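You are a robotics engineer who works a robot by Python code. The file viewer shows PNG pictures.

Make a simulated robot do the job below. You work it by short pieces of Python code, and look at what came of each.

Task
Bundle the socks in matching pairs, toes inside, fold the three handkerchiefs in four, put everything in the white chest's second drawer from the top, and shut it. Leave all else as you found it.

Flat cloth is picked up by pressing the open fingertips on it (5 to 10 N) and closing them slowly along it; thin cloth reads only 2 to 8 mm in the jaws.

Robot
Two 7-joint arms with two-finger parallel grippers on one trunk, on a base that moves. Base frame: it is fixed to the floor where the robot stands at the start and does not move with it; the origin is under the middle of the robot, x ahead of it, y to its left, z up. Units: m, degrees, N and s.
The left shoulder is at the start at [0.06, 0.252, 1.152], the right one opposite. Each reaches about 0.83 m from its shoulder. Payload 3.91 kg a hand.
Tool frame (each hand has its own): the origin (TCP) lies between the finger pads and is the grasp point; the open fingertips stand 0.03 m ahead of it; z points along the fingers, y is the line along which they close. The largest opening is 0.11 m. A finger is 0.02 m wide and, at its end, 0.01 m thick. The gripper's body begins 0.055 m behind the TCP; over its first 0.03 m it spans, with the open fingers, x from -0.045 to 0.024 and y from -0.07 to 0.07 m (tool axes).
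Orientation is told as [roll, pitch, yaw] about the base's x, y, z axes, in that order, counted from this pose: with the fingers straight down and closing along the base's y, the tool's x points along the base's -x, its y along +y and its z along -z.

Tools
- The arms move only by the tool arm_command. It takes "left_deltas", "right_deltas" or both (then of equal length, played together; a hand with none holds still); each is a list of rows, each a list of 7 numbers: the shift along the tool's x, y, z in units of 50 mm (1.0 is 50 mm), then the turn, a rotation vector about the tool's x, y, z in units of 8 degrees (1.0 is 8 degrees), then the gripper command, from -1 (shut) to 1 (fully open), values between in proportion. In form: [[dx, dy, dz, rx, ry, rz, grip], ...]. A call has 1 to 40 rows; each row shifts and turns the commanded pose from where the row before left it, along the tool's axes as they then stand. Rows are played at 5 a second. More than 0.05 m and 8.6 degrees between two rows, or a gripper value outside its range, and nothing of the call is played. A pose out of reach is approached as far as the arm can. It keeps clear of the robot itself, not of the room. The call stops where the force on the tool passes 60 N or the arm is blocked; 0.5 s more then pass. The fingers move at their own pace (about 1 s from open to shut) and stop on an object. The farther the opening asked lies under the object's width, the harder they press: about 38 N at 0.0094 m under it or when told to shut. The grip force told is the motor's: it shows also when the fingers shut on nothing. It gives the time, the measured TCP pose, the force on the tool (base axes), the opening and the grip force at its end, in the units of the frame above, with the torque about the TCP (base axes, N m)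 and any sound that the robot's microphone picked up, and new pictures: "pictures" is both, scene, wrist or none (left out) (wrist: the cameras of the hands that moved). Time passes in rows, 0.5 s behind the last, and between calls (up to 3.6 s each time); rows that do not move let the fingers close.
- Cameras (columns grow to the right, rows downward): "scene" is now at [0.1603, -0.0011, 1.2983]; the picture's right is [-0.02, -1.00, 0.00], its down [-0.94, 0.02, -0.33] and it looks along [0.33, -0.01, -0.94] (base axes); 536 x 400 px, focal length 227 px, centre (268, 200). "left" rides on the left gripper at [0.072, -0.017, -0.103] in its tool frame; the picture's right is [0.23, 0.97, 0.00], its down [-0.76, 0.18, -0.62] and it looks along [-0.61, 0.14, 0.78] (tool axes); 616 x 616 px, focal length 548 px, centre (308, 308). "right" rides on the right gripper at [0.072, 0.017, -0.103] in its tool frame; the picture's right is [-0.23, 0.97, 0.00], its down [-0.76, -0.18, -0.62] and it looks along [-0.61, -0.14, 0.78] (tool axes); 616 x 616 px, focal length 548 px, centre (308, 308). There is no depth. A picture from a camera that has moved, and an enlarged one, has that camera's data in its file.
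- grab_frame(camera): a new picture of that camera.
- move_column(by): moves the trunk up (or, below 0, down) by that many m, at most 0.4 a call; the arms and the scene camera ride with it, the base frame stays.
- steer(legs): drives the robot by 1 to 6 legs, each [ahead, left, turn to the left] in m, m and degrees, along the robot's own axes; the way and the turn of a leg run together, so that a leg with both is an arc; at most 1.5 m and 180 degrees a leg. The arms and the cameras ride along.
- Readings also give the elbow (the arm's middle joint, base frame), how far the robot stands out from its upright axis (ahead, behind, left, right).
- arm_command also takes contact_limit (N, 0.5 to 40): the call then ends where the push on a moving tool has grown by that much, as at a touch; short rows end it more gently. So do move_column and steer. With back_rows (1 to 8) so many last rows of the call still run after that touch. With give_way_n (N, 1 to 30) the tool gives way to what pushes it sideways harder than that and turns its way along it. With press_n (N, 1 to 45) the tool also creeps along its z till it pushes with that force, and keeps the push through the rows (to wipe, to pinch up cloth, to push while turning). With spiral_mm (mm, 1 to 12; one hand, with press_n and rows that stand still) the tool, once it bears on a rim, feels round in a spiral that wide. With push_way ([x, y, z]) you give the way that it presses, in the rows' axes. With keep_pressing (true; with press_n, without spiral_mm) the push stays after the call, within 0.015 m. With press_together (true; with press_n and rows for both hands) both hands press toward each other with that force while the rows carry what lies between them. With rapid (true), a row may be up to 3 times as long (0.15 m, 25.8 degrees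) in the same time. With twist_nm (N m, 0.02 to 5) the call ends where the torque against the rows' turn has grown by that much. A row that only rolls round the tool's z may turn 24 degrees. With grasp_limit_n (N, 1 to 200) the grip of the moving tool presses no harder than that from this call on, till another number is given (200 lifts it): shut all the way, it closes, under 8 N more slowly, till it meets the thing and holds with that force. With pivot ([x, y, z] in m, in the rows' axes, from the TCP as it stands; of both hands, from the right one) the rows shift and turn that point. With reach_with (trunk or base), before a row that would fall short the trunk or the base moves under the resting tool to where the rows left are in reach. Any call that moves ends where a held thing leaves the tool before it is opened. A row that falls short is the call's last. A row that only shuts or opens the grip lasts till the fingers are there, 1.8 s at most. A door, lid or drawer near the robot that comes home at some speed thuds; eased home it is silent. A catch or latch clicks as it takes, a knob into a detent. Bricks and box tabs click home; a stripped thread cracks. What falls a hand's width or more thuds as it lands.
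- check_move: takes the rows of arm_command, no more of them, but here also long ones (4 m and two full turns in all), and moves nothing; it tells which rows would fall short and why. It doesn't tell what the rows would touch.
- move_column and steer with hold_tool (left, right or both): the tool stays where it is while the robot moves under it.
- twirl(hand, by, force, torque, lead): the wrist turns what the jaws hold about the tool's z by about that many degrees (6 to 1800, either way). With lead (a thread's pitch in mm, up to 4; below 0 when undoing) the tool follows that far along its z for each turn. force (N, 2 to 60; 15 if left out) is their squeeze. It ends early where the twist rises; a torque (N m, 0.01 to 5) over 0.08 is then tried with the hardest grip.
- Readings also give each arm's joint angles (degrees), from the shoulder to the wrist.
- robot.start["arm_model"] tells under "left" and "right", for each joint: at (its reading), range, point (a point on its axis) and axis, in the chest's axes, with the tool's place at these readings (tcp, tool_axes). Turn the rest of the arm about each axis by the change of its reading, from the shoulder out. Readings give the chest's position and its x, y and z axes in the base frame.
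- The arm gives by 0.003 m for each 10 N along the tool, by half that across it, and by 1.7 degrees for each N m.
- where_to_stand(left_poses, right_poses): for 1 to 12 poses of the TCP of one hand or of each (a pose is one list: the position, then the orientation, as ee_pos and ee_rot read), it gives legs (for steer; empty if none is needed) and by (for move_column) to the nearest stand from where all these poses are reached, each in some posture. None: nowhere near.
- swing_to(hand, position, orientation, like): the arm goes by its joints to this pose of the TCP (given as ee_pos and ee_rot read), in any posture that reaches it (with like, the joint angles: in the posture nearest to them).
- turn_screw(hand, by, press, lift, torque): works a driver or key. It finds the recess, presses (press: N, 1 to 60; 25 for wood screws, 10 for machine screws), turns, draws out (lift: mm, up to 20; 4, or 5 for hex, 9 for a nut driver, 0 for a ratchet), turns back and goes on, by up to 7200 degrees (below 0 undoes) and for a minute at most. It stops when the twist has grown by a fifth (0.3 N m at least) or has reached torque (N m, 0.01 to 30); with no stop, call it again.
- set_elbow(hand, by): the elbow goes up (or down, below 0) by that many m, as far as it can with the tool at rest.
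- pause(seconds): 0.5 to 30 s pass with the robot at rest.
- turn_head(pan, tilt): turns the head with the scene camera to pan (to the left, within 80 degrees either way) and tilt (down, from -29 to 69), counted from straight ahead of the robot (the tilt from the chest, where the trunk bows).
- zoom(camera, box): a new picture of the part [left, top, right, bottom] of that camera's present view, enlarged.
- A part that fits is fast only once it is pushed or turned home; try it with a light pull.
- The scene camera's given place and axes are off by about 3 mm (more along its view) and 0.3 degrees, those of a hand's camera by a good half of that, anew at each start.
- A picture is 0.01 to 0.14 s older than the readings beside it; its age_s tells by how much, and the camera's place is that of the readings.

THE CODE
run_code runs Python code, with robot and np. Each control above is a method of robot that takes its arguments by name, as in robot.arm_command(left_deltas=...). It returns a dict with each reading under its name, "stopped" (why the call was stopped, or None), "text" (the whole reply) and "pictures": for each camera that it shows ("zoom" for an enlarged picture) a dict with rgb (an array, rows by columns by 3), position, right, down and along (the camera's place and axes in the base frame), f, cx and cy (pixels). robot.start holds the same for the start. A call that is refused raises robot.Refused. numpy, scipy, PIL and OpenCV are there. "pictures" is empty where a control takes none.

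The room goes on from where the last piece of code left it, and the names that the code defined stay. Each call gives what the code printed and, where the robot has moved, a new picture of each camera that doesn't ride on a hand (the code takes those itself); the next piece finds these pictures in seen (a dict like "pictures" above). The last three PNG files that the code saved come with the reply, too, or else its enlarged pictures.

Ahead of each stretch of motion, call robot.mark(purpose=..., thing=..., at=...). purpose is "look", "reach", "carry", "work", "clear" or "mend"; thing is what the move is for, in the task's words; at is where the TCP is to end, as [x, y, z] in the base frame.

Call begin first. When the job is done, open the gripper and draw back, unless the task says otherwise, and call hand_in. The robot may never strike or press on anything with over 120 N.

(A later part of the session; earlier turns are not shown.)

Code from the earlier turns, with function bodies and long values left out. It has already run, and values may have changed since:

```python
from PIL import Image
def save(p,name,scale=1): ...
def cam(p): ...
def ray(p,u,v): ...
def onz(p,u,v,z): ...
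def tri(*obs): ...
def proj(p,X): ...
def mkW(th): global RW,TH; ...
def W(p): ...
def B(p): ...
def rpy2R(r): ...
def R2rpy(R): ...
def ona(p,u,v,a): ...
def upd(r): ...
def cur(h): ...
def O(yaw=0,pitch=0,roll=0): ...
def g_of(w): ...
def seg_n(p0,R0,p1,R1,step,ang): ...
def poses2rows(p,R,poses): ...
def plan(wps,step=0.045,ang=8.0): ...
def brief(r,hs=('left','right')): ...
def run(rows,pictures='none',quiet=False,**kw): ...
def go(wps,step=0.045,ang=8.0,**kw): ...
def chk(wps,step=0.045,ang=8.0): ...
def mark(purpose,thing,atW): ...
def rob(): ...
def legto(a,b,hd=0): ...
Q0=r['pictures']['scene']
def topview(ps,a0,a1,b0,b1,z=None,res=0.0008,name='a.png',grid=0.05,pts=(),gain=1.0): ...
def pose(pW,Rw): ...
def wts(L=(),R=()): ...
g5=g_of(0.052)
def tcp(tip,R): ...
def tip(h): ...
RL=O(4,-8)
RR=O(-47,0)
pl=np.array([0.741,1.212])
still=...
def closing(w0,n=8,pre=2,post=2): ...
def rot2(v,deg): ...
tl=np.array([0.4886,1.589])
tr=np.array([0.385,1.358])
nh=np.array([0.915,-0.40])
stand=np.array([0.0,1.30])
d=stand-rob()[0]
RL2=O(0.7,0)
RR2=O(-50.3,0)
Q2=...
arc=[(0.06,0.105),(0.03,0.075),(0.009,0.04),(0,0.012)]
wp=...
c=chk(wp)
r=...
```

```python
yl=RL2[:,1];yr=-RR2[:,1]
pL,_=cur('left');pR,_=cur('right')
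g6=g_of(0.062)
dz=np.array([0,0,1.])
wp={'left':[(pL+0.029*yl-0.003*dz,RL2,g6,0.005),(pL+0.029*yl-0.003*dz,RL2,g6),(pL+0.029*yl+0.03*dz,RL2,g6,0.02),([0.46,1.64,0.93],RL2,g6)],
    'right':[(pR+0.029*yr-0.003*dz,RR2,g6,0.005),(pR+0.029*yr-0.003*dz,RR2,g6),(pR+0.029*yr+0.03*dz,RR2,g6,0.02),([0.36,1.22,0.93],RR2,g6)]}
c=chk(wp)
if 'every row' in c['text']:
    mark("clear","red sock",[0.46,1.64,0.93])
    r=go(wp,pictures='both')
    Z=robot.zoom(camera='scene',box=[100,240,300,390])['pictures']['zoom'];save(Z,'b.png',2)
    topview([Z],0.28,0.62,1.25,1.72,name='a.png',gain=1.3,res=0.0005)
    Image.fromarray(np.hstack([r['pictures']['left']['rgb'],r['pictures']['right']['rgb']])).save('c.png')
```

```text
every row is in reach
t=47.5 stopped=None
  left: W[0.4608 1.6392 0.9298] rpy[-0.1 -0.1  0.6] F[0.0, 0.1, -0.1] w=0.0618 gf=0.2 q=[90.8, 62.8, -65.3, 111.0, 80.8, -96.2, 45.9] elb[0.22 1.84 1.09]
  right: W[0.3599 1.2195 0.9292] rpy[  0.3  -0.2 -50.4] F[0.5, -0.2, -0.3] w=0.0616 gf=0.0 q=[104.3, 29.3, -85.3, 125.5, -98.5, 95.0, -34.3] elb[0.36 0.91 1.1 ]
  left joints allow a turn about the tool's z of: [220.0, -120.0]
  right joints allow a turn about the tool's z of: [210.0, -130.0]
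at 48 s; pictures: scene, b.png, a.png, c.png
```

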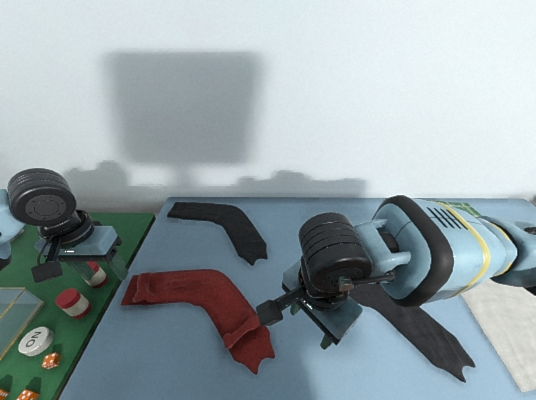

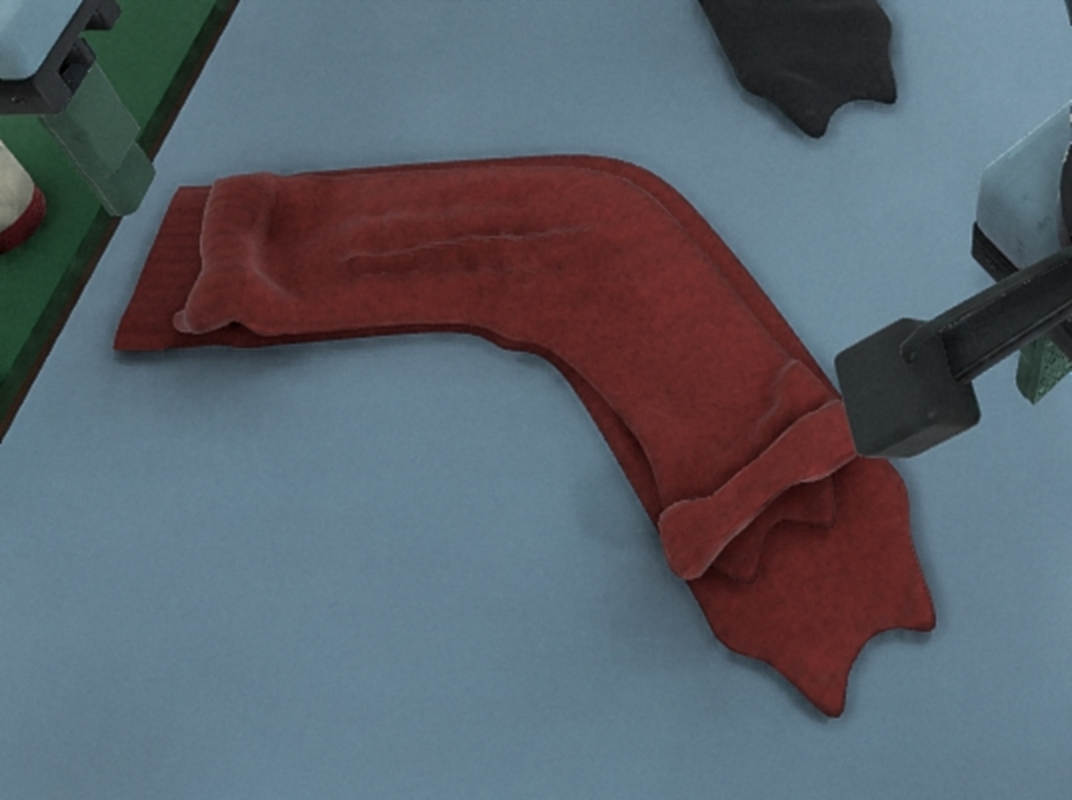

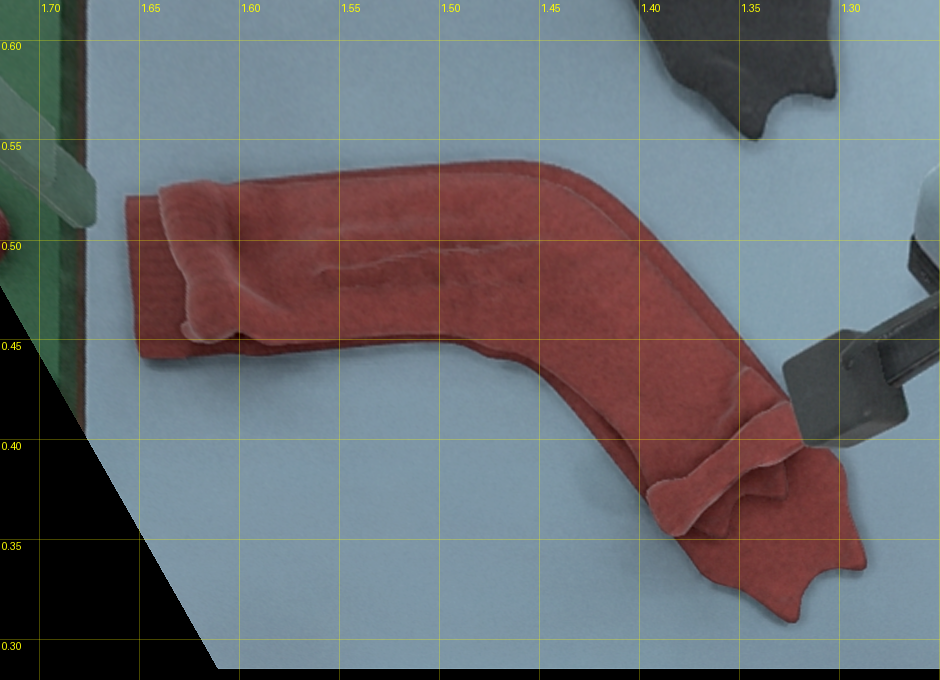

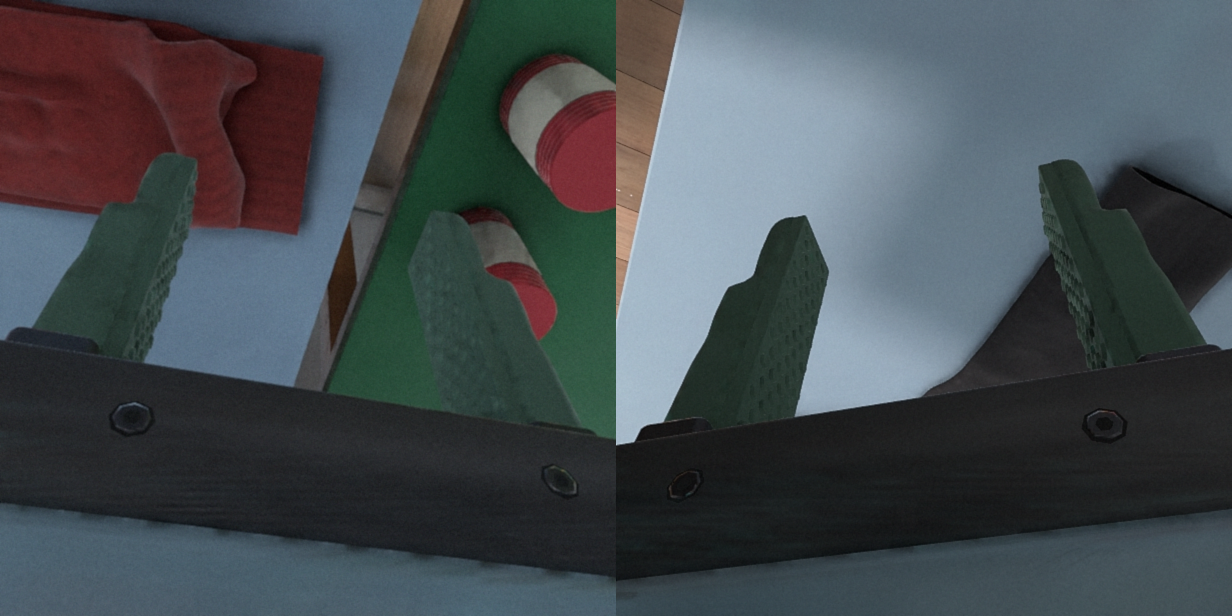

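```python
def u2(ang): return np.array([np.cos(np.radians(ang)),np.sin(np.radians(ang))])
def v3(xy,z=0): return np.array([xy[0],xy[1],z],float)
def both(r,name='c.png'):
    ps=r['pictures'];ims=[ps[c]['rgb'] for c in('left','right') if c in ps]
    Image.fromarray(np.hstack(ims)).save(name)
def closerows(h,w0,shift,n=10,pre=5,post=3):
    # shift: W vector that the TCP moves while the fingers close
    R=cur(h)[1];d=R.T@np.array(shift,float)/n/0.05
    return still(g_of(w0),pre)+[[*map(float,d),0,0,0,g_of(w0*(1-k/n))] for k in range(1,n+1)]+still(-1,post)
T=np.array([0.329,1.311]);fin=u2(40.1)
w0=0.076;ctr=T+0.05*fin
RL=O(-50,0,3)
wp={'left':[(tcp([0.41,1.46,0.89],O(-30)),O(-30),g_of(w0)),(tcp([*ctr,0.845],RL),RL,g_of(w0)),(tcp([*ctr,0.815],RL),RL,g_of(w0),0.02)],
    'right':[([0.42,1.04,0.94],O(-45),g5),([0.44,0.98,0.95],O(-45),g5),(None,None,None)]}
c=chk(wp)
if 'every row' in c['text']:
    mark("reach","toes of the red socks",[*ctr,0.84])
    r=go(wp,pictures='wrist');both(r)
```

```text
every row is in reach
t=50.1 stopped=None
  left: W[0.3662 1.3421 0.8442] rpy[  3.    0.2 -49.9] F[0.1, 0.1, 0.1] w=0.0757 gf=0.0 q=[89.4, 20.8, -85.5, 116.3, 64.0, -98.3, 43.1] elb[0.35 1.64 1.01]
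  right: W[0.442  0.9808 0.9494] rpy[  0.2   0.3 -44.8] F[0.2, 0.1, -0.3] w=0.0537 gf=0.0 q=[105.4, 64.7, -80.3, 116.1, -93.2, 92.3, -84.4] elb[0.23 0.76 1.13]
  left joints allow a turn about the tool's z of: [220.0, -140.0]
  right joints allow a turn about the tool's z of: [250.0, -80.0]
at 50 s; pictures: scene, c.png
```

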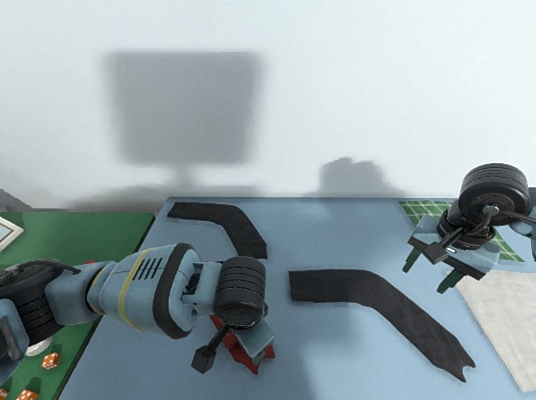

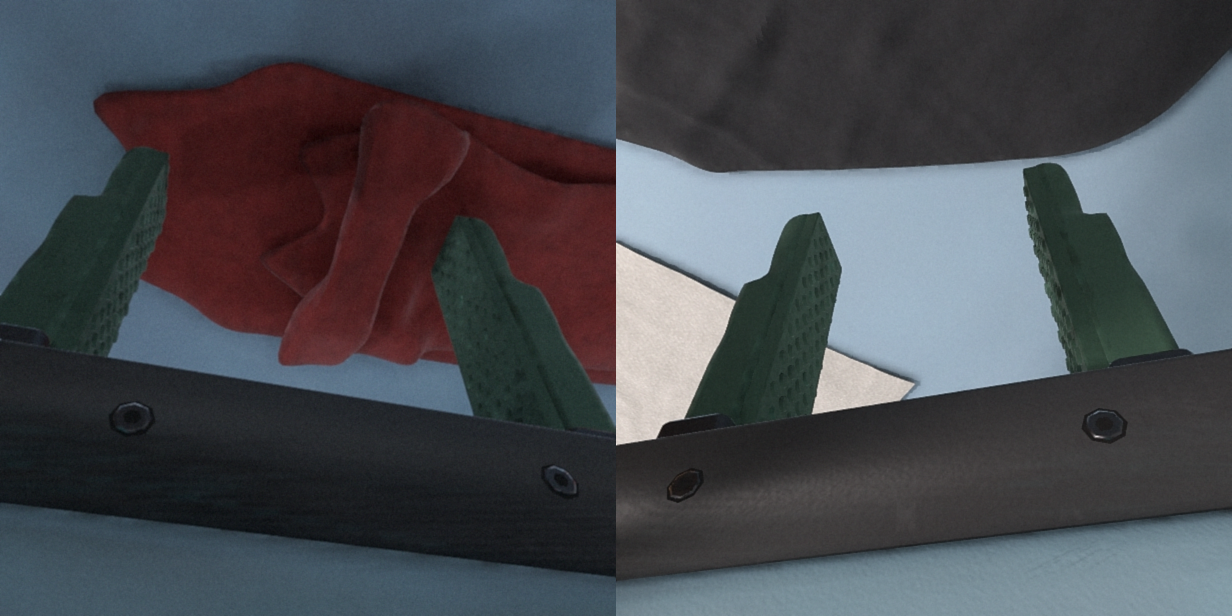

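```python
mark("work","toes of the red socks",[*(ctr+0.034*fin),0.835])
r=run({'left_deltas':closerows('left',w0,v3(0.034*fin))},press_n=7,pictures='wrist');both(r);print(tip('left'))
```

```text
t=53.9 stopped=None
  left: W[0.392  1.3636 0.8351] rpy[  3.1  -0.1 -50.1] F[-0.8, -1.5, 7.5] w=0.007 gf=34.1 q=[89.3, 24.4, -85.0, 113.8, 63.4, -95.7, 37.2] elb[0.34 1.66 1.02]
  left_mean force: [-0.81, -1.25, 6.33]
  right_mean force: [0.15, 0.21, -0.19]
  left joints allow a turn about the tool's z of: [220.0, -150.0]
[0.3932 1.3646 0.8051]
at 54 s; pictures: scene, c.png
```

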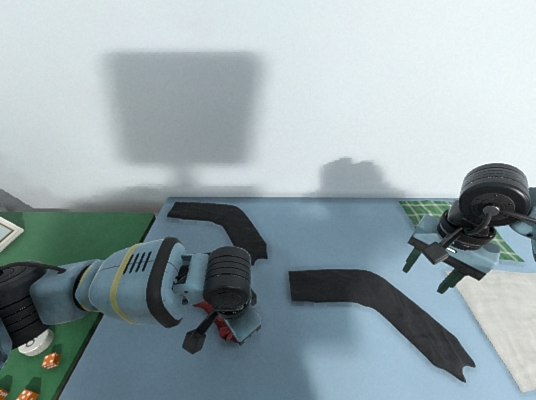

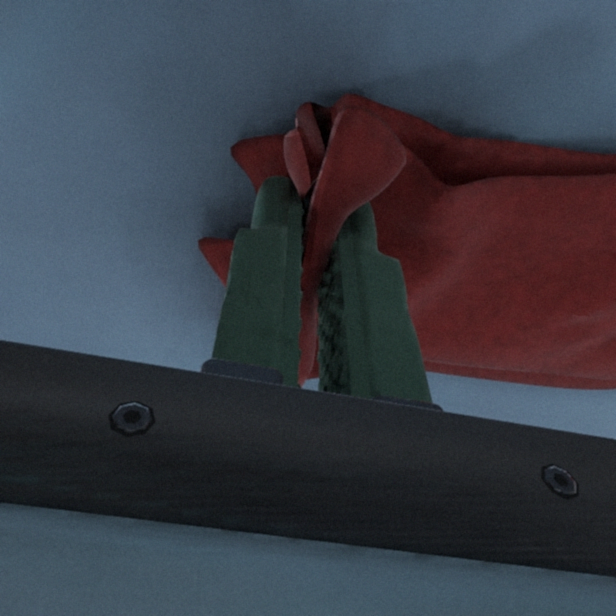

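```python
def foldpath(P0,P1,z0,z1,h,yaw0,yaw1,roll0,roll1,n=10,pitch0=0,pitch1=0,step=0.03):
    out=[]
    for k in range(1,n+1):
        t=k/n;s=(1-np.cos(np.pi*t))/2;s=0.5*s+0.5*t
        R=O(yaw0+(yaw1-yaw0)*t,pitch0+(pitch1-pitch0)*t,roll0+(roll1-roll0)*t)
        z=z0+(z1-z0)*s+h*np.sqrt(max(0,1-(2*s-1)**2))
        out.append((tcp([*(np.array(P0)+(np.array(P1)-np.array(P0))*s),z],R),R,-1,step))
    return out
P0_=tip('left')[:2];P1_=np.array([0.480,1.495])
wp={'left':foldpath(P0_,P1_,0.807,0.826,0.052,-50,-15,3,-40)}
c=chk(wp)
if 'every row' in c['text']:
    mark("work","toes of the red socks",[*P1_,0.85])
    r=go(wp,pictures='wrist');both(r);print(tip('left'))
    Z=robot.zoom(camera='scene',box=[100,230,300,380])['pictures']['zoom'];save(Z,'b.png',2)
```

```text
every row is in reach
t=56.6 stopped=None
  left: W[0.4854 1.515  0.8463] rpy[-39.9   0.4 -14.6] F[-0.3, 0.5, -0.1] w=0.0066 gf=32.2 q=[74.7, 48.9, -58.7, 90.8, 103.0, -76.6, 15.5] elb[0.25 1.79 1.01]
  left joints allow a turn about the tool's z of: [180.0, -160.0]
[0.4804 1.4964 0.8233]
at 57 s; pictures: scene, c.png, b.png
```

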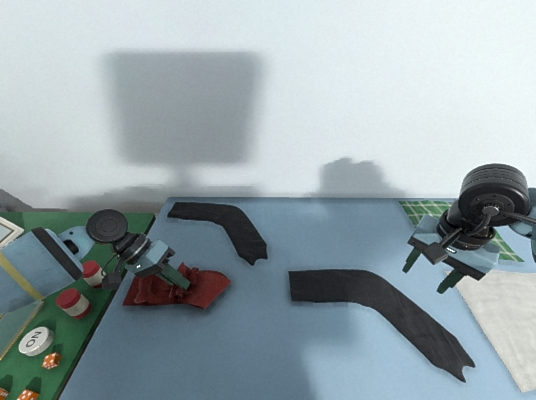

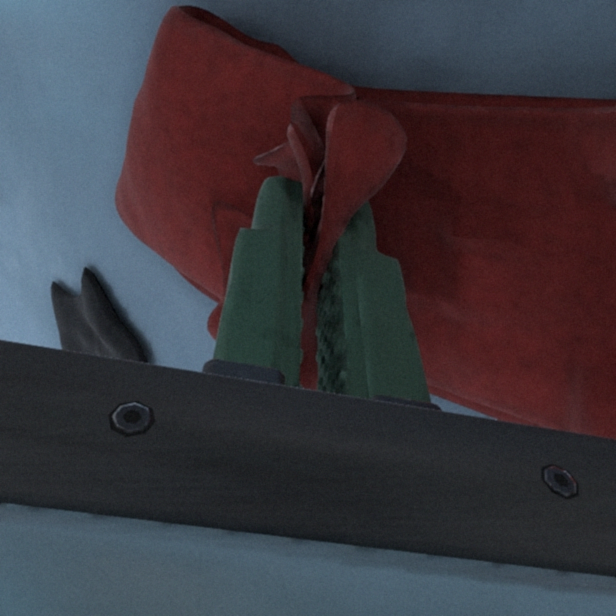

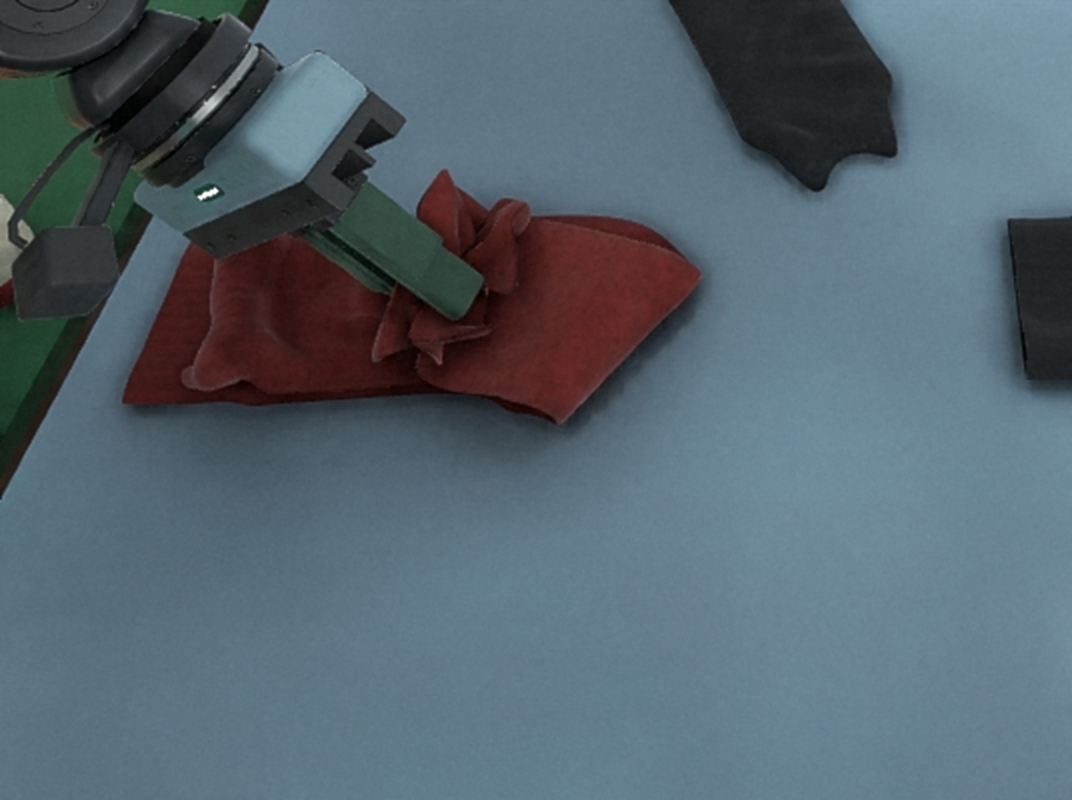

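```python
p,R=cur('left')
p1=p-0.011*R[:,1]
RL=O(1,0,-3)
wp={'left':[(p1,R,g_of(0.03),0.004),(p1,R,g_of(0.03)),(p1+v3(0.035*u2(75),0.012),R,g_of(0.03),0.012),(tcp([0.486,1.615,0.875],RL),RL,g_of(0.05))]}
c=chk(wp)
if 'every row' in c['text']:
    mark("clear","toes of the red socks",[0.486,1.615,0.905])
    r=go(wp,pictures='wrist');both(r);print(tip('left'))
    Z=robot.zoom(camera='scene',box=[100,230,260,350])['pictures']['zoom'];save(Z,'b.png',2)
    topview([Z],0.38,0.58,1.36,1.70,name='a.png',gain=1.4,res=0.0004,z=0.808,grid=0.02)
```

```text
every row is in reach
t=60.1 stopped=None
  left: W[0.4859 1.616  0.9056] rpy[-2.8 -0.5  1. ] F[0.0, 0.1, 0.3] w=0.0496 gf=0.1 q=[88.8, 57.5, -65.5, 105.6, 78.7, -93.0, 45.6] elb[0.25 1.82 1.07]
  left joints allow a turn about the tool's z of: [210.0, -130.0]
[0.4862 1.6146 0.8756]
at 60 s; pictures: scene, c.png, b.png, a.png
```

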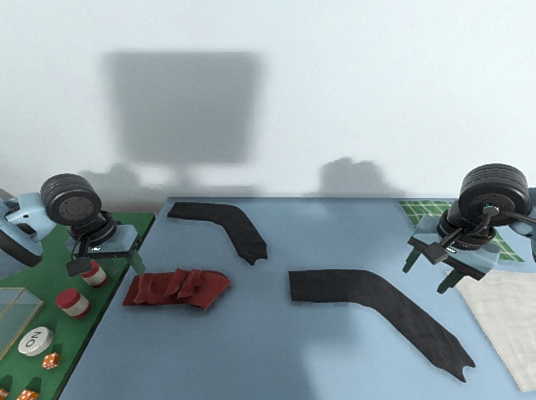

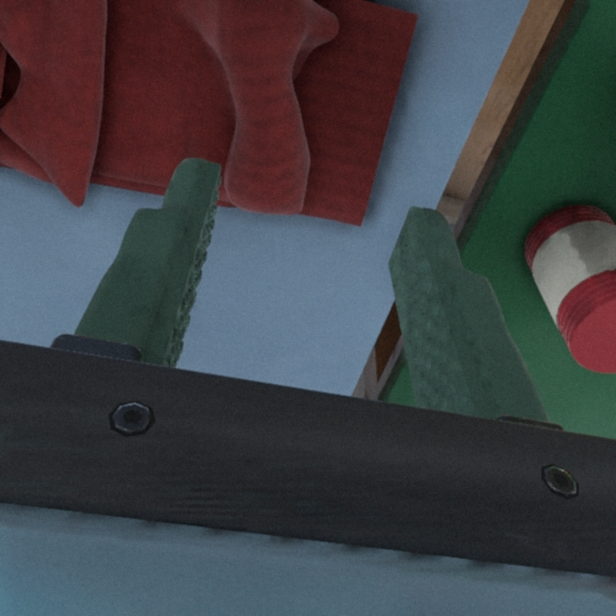

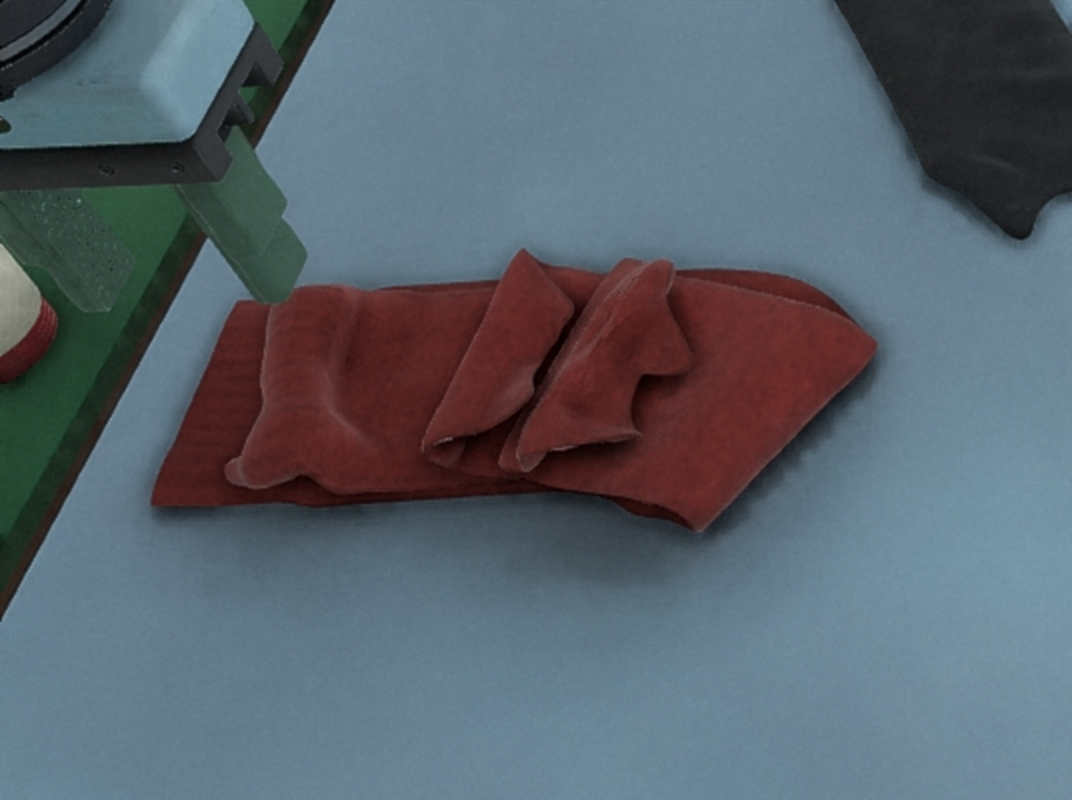

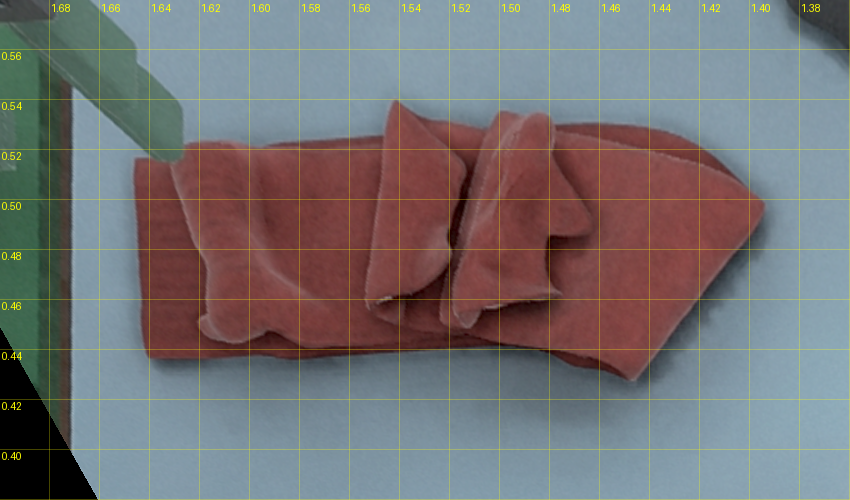

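```python
pic=r['pictures']['left']
print([W(onz(pic,*q,0.804)) for q in [(416,14),(362,225),(385,125)]],[W(onz(pic,*q,0.812)) for q in [(297,100),(235,100),(100,100)]])
```

```text
[array([0.4426, 1.6374, 0.804 ]), array([0.5233, 1.6443, 0.804 ]), array([0.4804, 1.6397, 0.804 ])] [array([0.4774, 1.6056, 0.812 ]), array([0.483 , 1.5844, 0.812 ]), array([0.4956, 1.5373, 0.812 ])]
at 60 s; pictures: none, as the robot has not moved
```

```python
w0=0.052;ctr=np.array([0.482,1.606]);RL=O(-3,0,-3)
mark("reach","cuffs of the red socks",[*ctr,0.84])
go({'left':[(tcp([*ctr,0.84],RL),RL,g_of(w0)),(tcp([*ctr,0.814],RL),RL,g_of(w0),0.02)]},quiet=True)
mark("work","cuffs of the red socks",[0.481,1.584,0.835])
r=run({'left_deltas':closerows('left',w0,v3(0.022*u2(-93)),n=8)},press_n=7,pictures='wrist');both(r);print(tip('left'))
```

```text
t=65.0 stopped=None
  left: W[0.4809 1.5864 0.8354] rpy[-3.1  0.  -3.2] F[-0.3, 1.9, 6.3] w=0.0073 gf=4.9 q=[82.2, 53.0, -68.3, 103.5, 72.3, -86.9, 43.7] elb[0.25 1.8  1.04]
  left_mean force: [-0.34, 1.85, 6.52]
  right_mean force: [0.4, -0.01, -0.62]
  left joints allow a turn about the tool's z of: [210.0, -130.0]
[0.4808 1.5848 0.8054]
at 65 s; pictures: scene, c.png
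```

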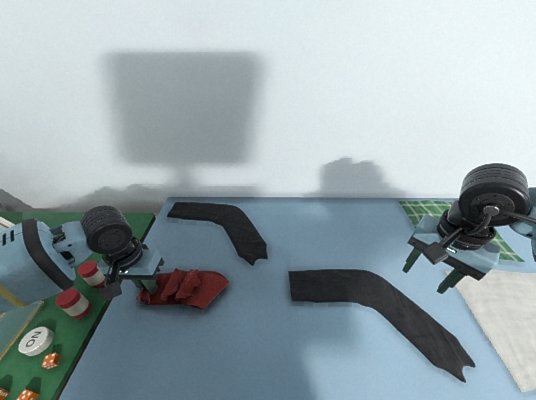

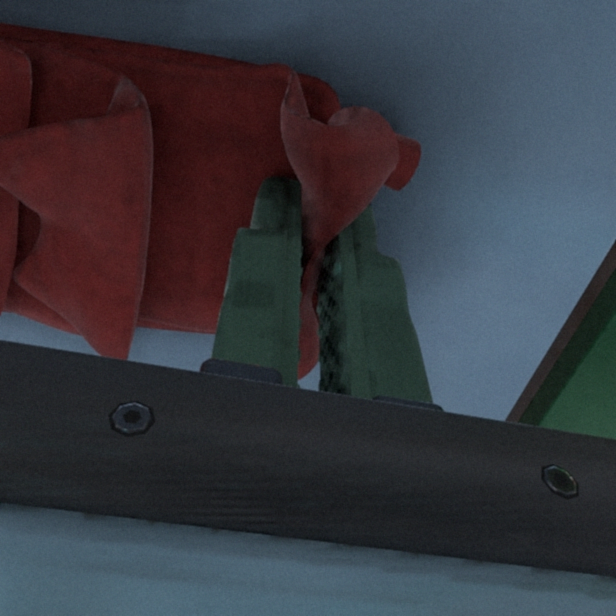

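```python
P0_=tip('left')[:2];P1_=np.array([0.478,1.456])
wp={'left':[(None,None,-1)]+foldpath(P0_,P1_,0.807,0.834,0.05,-3,-3,-3,24)}
c=chk(wp)
if 'every row' in c['text']:
    mark("work","cuffs of the red socks",[*P1_,0.86])
    r=go(wp,pictures='wrist');both(r);print(tip('left'))
    Z=robot.zoom(camera='scene',box=[120,230,280,350])['pictures']['zoom'];save(Z,'b.png',2)
```

```text
every row is in reach
t=67.9 stopped=None
  left: W[0.4769 1.4432 0.8582] rpy[23.7  0.3 -2.9] F[-0.1, 0.1, 0.5] w=0.0046 gf=38.2 q=[105.7, 22.3, -98.4, 96.7, 73.0, -102.0, 73.0] elb[0.37 1.65 1.1 ]
  left joints allow a turn about the tool's z of: [240.0, -100.0]
[0.4773 1.4552 0.8307]
at 68 s; pictures: scene, c.png, b.png
```

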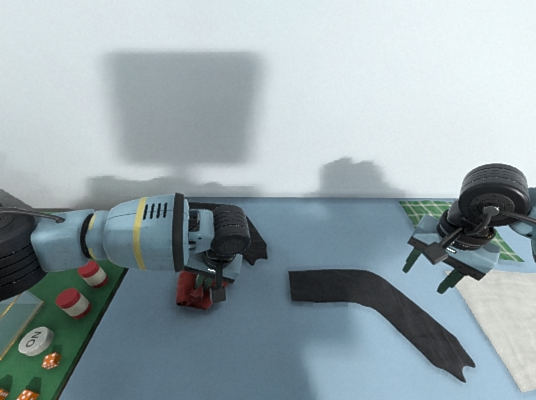

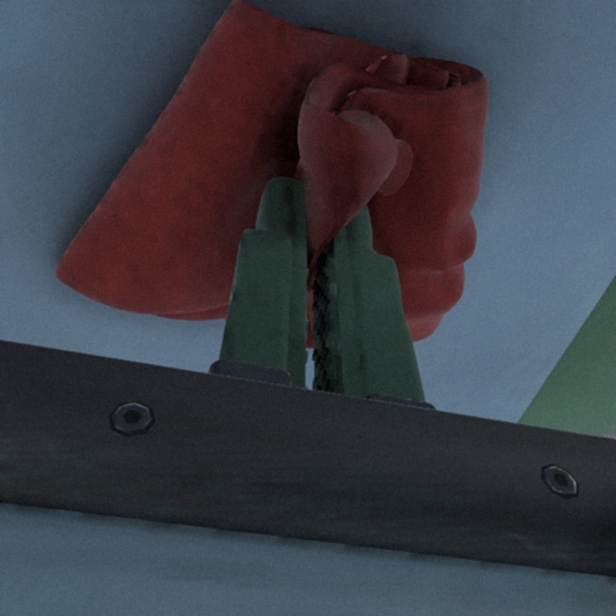

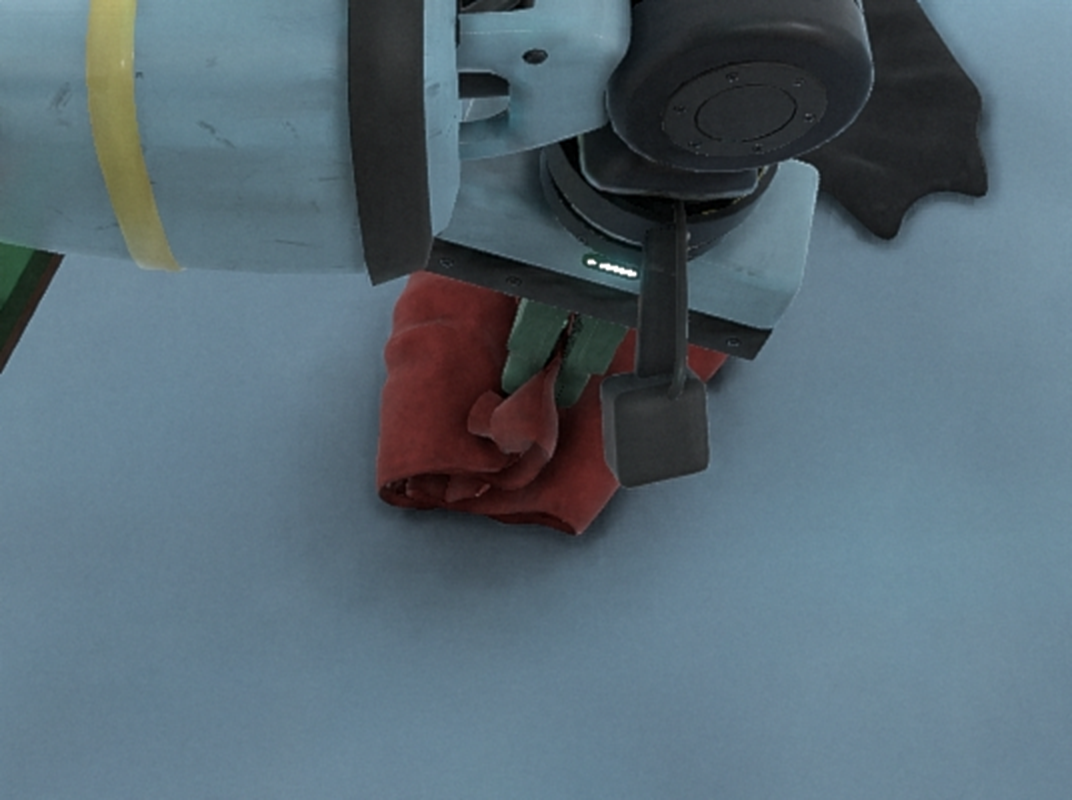

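```python
t0=tip('left');Ra=O(-3,0,8)
wp={'left':[(tcp(t0+[0,-0.016,0.0],Ra),Ra,g_of(0.035),0.004),(tcp(t0+[0,-0.045,-0.001],Ra),Ra,g_of(0.035),0.01),(tcp(t0+[0.0,-0.055,0.04],Ra),Ra,g_of(0.035),0.03),(tcp([0.62,1.60,0.91],O(-4)),O(-4),g_of(0.04))]}
c=chk(wp)
if 'every row' in c['text']:
    mark("clear","red socks",[0.62,1.60,0.94])
    r=go(wp,pictures='wrist');both(r);print(tip('left'))
    Z=robot.zoom(camera='scene',box=[150,245,260,328])['pictures']['zoom'];save(Z,'b.png',2)
    S2=robot.grab_frame(camera='scene')['pictures']['scene']
    topview([S2,Z],0.28,0.86,0.85,1.70,name='a.png',gain=1.4,z=0.802)
```

```text
every row is in reach
t=71.4 stopped=None
  left: W[0.6201 1.5997 0.9405] rpy[ 0.4  0.2 -4.2] F[-0.2, 0.0, 0.0] w=0.0405 gf=0.0 q=[109.5, 37.0, -83.4, 67.9, 84.3, -91.5, 26.4] elb[0.34 1.73 1.13]
  left joints allow a turn about the tool's z of: [190.0, -140.0]
[0.6201 1.6    0.9105]
at 71 s; pictures: scene, c.png, b.png, a.png
```

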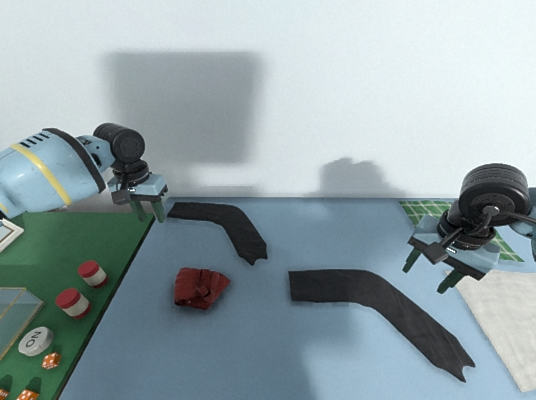

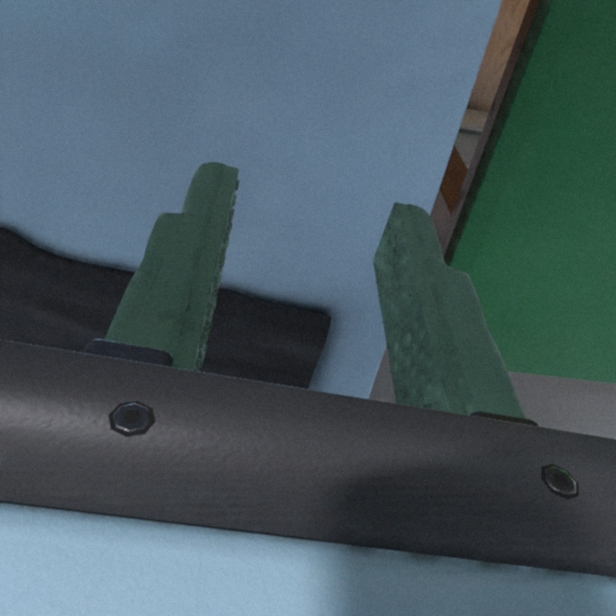

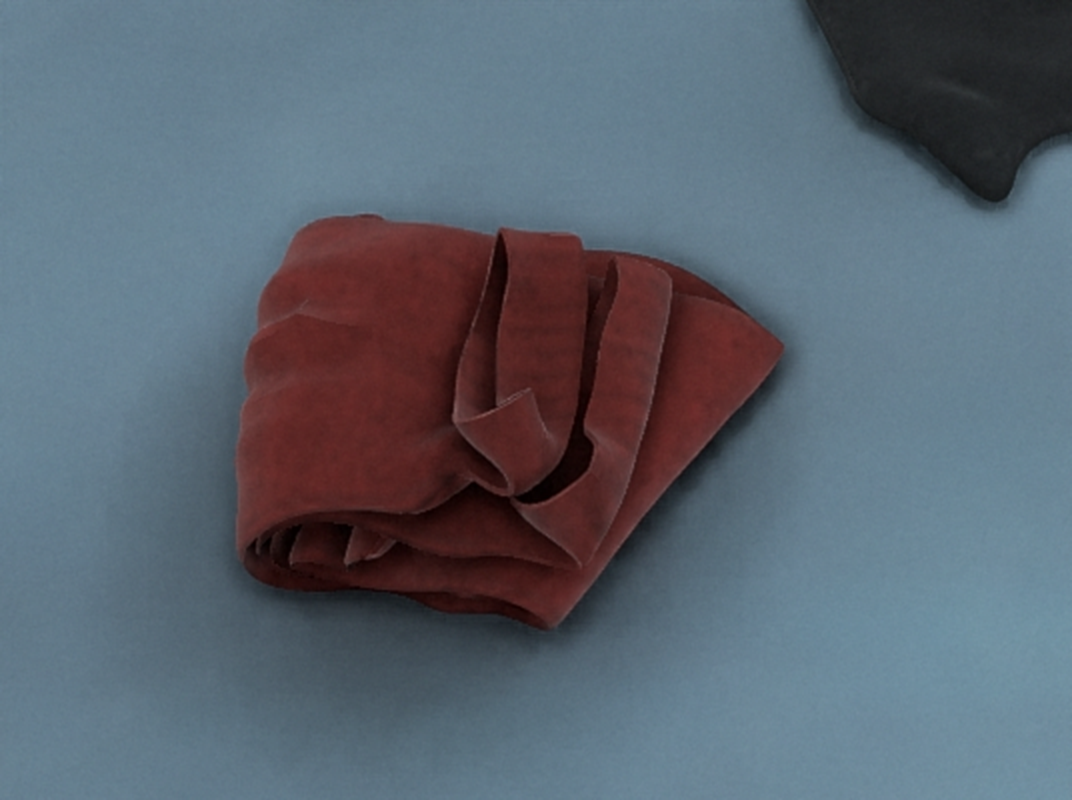

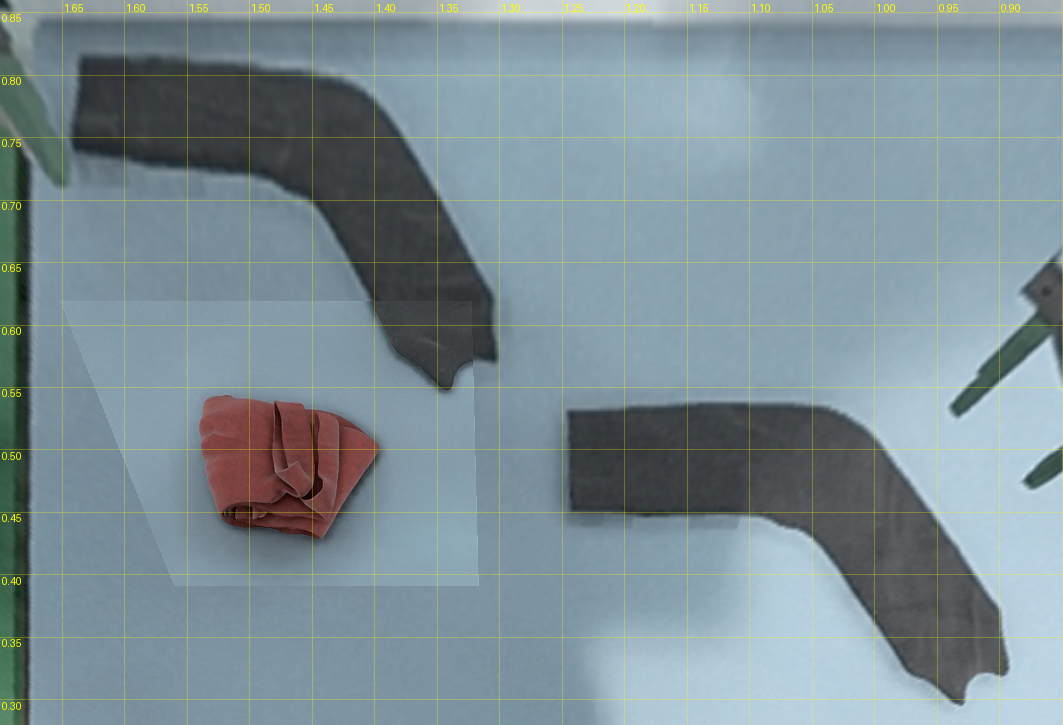

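```python
print('leg',[ona(Q0,*q,0.30) for q in [(48,284),(75,284),(92,320),(107,318)]])
stand=np.array([0.095,1.25]);d=stand-rob()[0]
pl=np.array([0.774,1.607]);pr=np.array([0.5925,1.3415]);w0=0.036
RL=O(-6,-12);RR=O(-61,0)
wp={'left':[(tcp([*(pl-d-[0.03,0.03]),0.90],RL),RL,g_of(w0))],'right':[(tcp([*(pr-d-[0.01,0.03]),0.90],RR),RR,g_of(w0))]}
c=chk(wp)
if 'every row' in c['text']:
    mark("reach","far dark sock",[*pl,0.84])
    go(wp,quiet=True)
    r=upd(robot.steer(legs=[legto(*stand)]));brief(r);print(rob())
    wp={'left':[(tcp([*pl,0.84],RL),RL,g_of(w0))],'right':[(tcp([*pr,0.84],RR),RR,g_of(w0))]}
    c=chk(wp)
    if 'every row' in c['text']:
        r=go(wp,pictures='wrist');both(r)
        topview([r['pictures']['left']],0.70,0.85,1.54,1.69,name='a.png',gain=1.5,z=0.803,res=0.0003,grid=0.02,pts=[pl])
        topview([r['pictures']['right']],0.52,0.67,1.27,1.42,name='b.png',gain=1.5,z=0.803,res=0.0003,grid=0.02,pts=[pr])
```

```text
leg [array([0.3   , 1.6687, 0.699 ]), array([0.3   , 1.5859, 0.6999]), array([0.3   , 1.6631, 0.4426]), array([0.3   , 1.5981, 0.461 ])]
every row is in reach
t=75.4 stopped=None
  left: W[0.7382 1.5777 0.9298] rpy[ -0.2 -12.1  -6.1] F[0.0, 0.1, 0.1] w=0.0375 gf=0.0 q=[107.7, 43.6, -83.6, 72.7, 79.9, -78.3, 23.2] elb[0.42 1.7  1.12]
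  right: W[0.582  1.3122 0.9281] rpy[  0.   -0.2 -61. ] F[0.4, -0.3, -0.3] w=0.0376 gf=0.0 q=[106.5, 0.4, -84.5, 78.3, -99.9, 93.7, -41.9] elb[0.49 1.02 1.1 ]
(array([0.096 , 1.2438]), np.float64(0.0))
every row is in reach
t=76.3 stopped=None
  left: W[0.7687 1.6072 0.8698] rpy[ -0.3 -12.   -6.1] F[-0.1, 0.0, 0.2] w=0.0375 gf=0.1 q=[102.4, 38.1, -82.7, 56.3, 79.7, -72.0, 12.4] elb[0.43 1.68 1.09]
  right: W[0.5933 1.3415 0.8702] rpy[ -0.1  -0.2 -61. ] F[0.4, -0.1, 0.4] w=0.0376 gf=0.0 q=[102.2, -6.1, -88.1, 66.8, -103.4, 88.1, -46.1] elb[0.48 1.06 1.08]
  left joints allow a turn about the tool's z of: [180.0, -160.0]
  right joints allow a turn about the tool's z of: [230.0, -120.0]
at 76 s; pictures: scene, c.png, a.png, b.png
```

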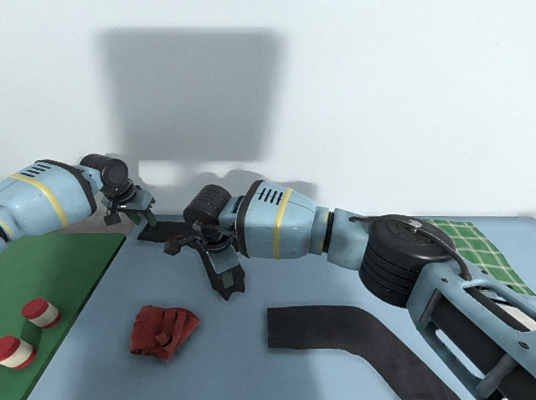

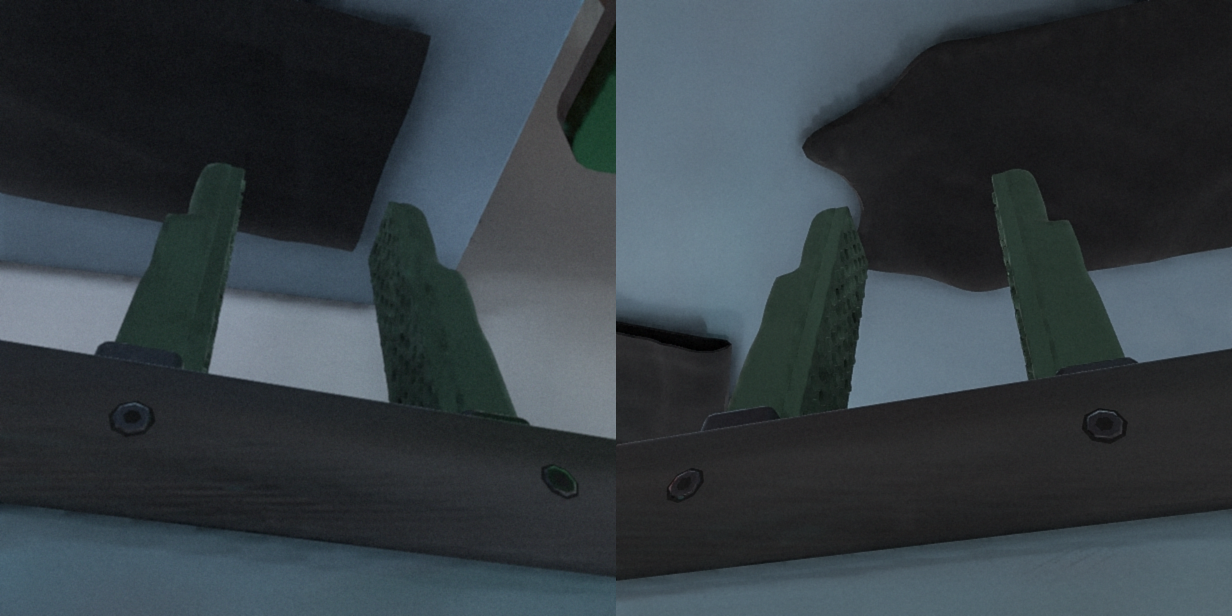

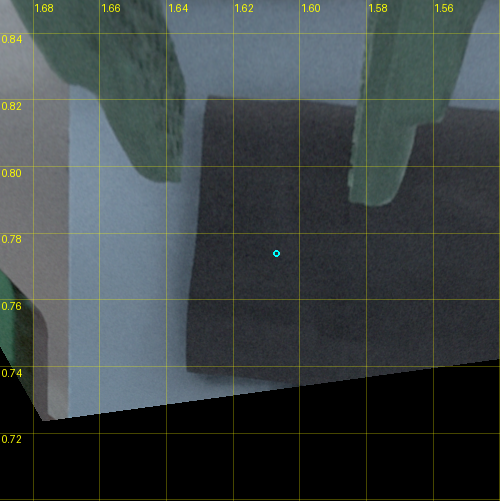

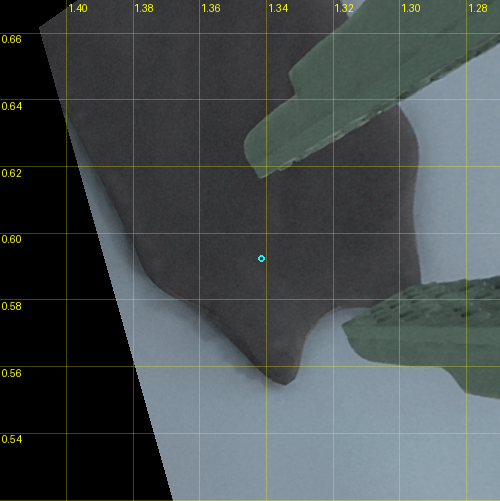

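```python
pl=np.array([0.777,1.603]);pr=np.array([0.6005,1.3345])
mark("work","far dark sock",[*pl,0.835])
go({'left':[(tcp([*pl,0.812],RL),RL,g_of(w0),0.018)],'right':[(tcp([*pr,0.808],RR),RR,g_of(w0),0.018)]},quiet=True)
r=run({'left_deltas':closerows('left',w0,v3(0.015*u2(-96)),n=6,post=4),'right_deltas':closerows('right',w0,v3(0.015*u2(29)),n=6,post=4)},press_n=7,pictures='wrist');both(r);print(tip('left'),tip('right'))
```

```text
t=80.4 stopped=None
  left: W[0.7712 1.589  0.8357] rpy[  0.5 -12.3  -5.9] F[-0.2, 1.2, 6.2] w=0.0034 gf=37.3 q=[99.2, 34.8, -82.7, 53.8, 77.0, -68.9, 14.0] elb[0.44 1.66 1.08]
  right: W[0.6133 1.3414 0.8311] rpy[  0.3   0.3 -60.8] F[-1.5, -0.8, 8.0] w=0.0029 gf=35.4 q=[99.1, -8.6, -89.8, 57.5, -104.9, 83.3, -52.3] elb[0.47 1.07 1.06]
  left_mean force: [-0.5, 1.49, 7.18]
  right_mean force: [-1.19, -0.86, 6.63]
  left joints allow a turn about the tool's z of: [180.0, -160.0]
  right joints allow a turn about the tool's z of: [230.0, -120.0]
[0.7776 1.5886 0.8064] [0.6133 1.3416 0.8011]
at 80 s; pictures: scene, c.png
```

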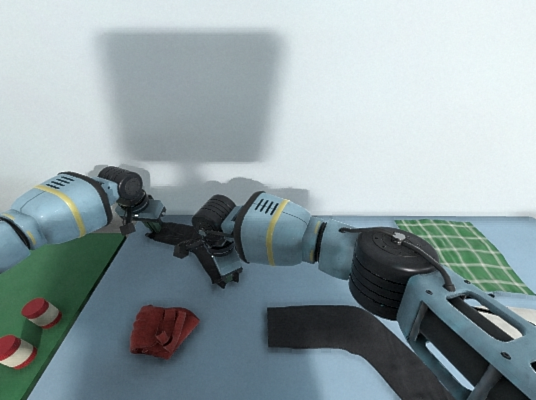

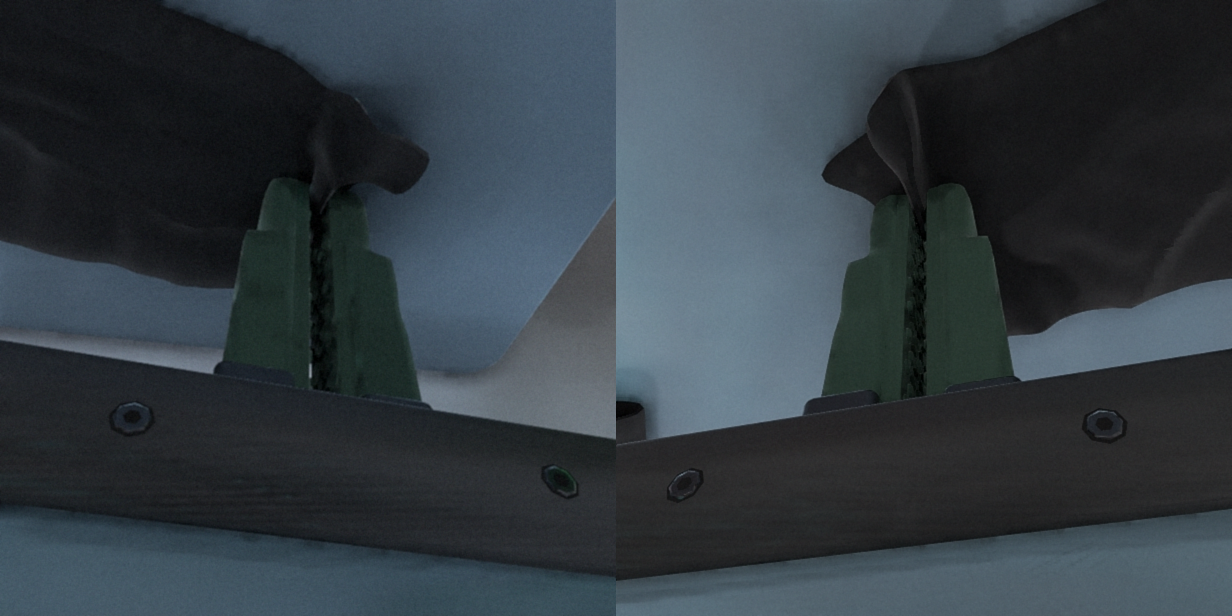

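```python
tl=np.array([0.496,1.196]);tr=np.array([0.356,0.935]);nh=np.array([0.881,-0.473])
stand=np.array([-0.01,1.0]);d=stand-rob()[0]
RL2=O(0,0);RR2=O(-55,0)
a=tip('left');b=tip('right')
wp={'left':[(tcp(a+[-0.004,-0.002,0.05],RL),RL,-1),(tcp(a+[-0.04,-0.03,0.135],RL),RL,-1),(tcp([*(tl+0.07*nh-d),0.95],RL2),RL2,-1)],
    'right':[(tcp(b+[0.002,0.002,0.055],RR),RR,-1),(tcp(b+[-0.035,-0.025,0.14],RR),RR,-1),(tcp([*(tr+0.07*nh-d),0.95],RR2),RR2,-1)]}
c=chk(wp,0.035)
if 'every row' in c['text']:
    mark("carry","dark sock",[*(tl+0.07*nh),0.98])
    go(wp,0.035,quiet=True)
    r=upd(robot.steer(legs=[legto(*stand)]));brief(r);print(rob())
    Q2=r['pictures']['scene']
    topview([Q2],0.27,0.60,0.85,1.30,name='a.png',gain=1.4,res=0.0005,pts=[tl,tr],z=0.802)
    pics={c:robot.grab_frame(camera=c)['pictures'][c] for c in ('left','right')}
    both({'pictures':pics})
    topview([pics['left'],pics['right']],0.27,0.60,0.85,1.30,name='b.png',gain=1.4,res=0.0005,pts=[tl,tr],z=0.802)
```

```text
every row is in reach
t=86.3 stopped=None
  left: W[0.5592 1.1657 0.9765] rpy[-0.4  0.6 -0.1] F[-0.1, 0.1, 0.1] w=0.0034 gf=37.8 q=[111.3, 29.7, -81.0, 83.4, 86.4, -96.5, 53.2] elb[0.35 1.39 1.13]
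  right: W[0.4183 0.9053 0.9768] rpy[ -0.3  -0.1 -55.3] F[0.0, 0.0, -0.3] w=0.0029 gf=35.3 q=[108.3, 30.3, -79.1, 113.9, -92.5, 99.4, -42.0] elb[0.35 0.61 1.12]
(array([-0.0078,  1.0033]), np.float64(-0.40000000000000213))
at 86 s; pictures: scene, a.png, c.png, b.png
```

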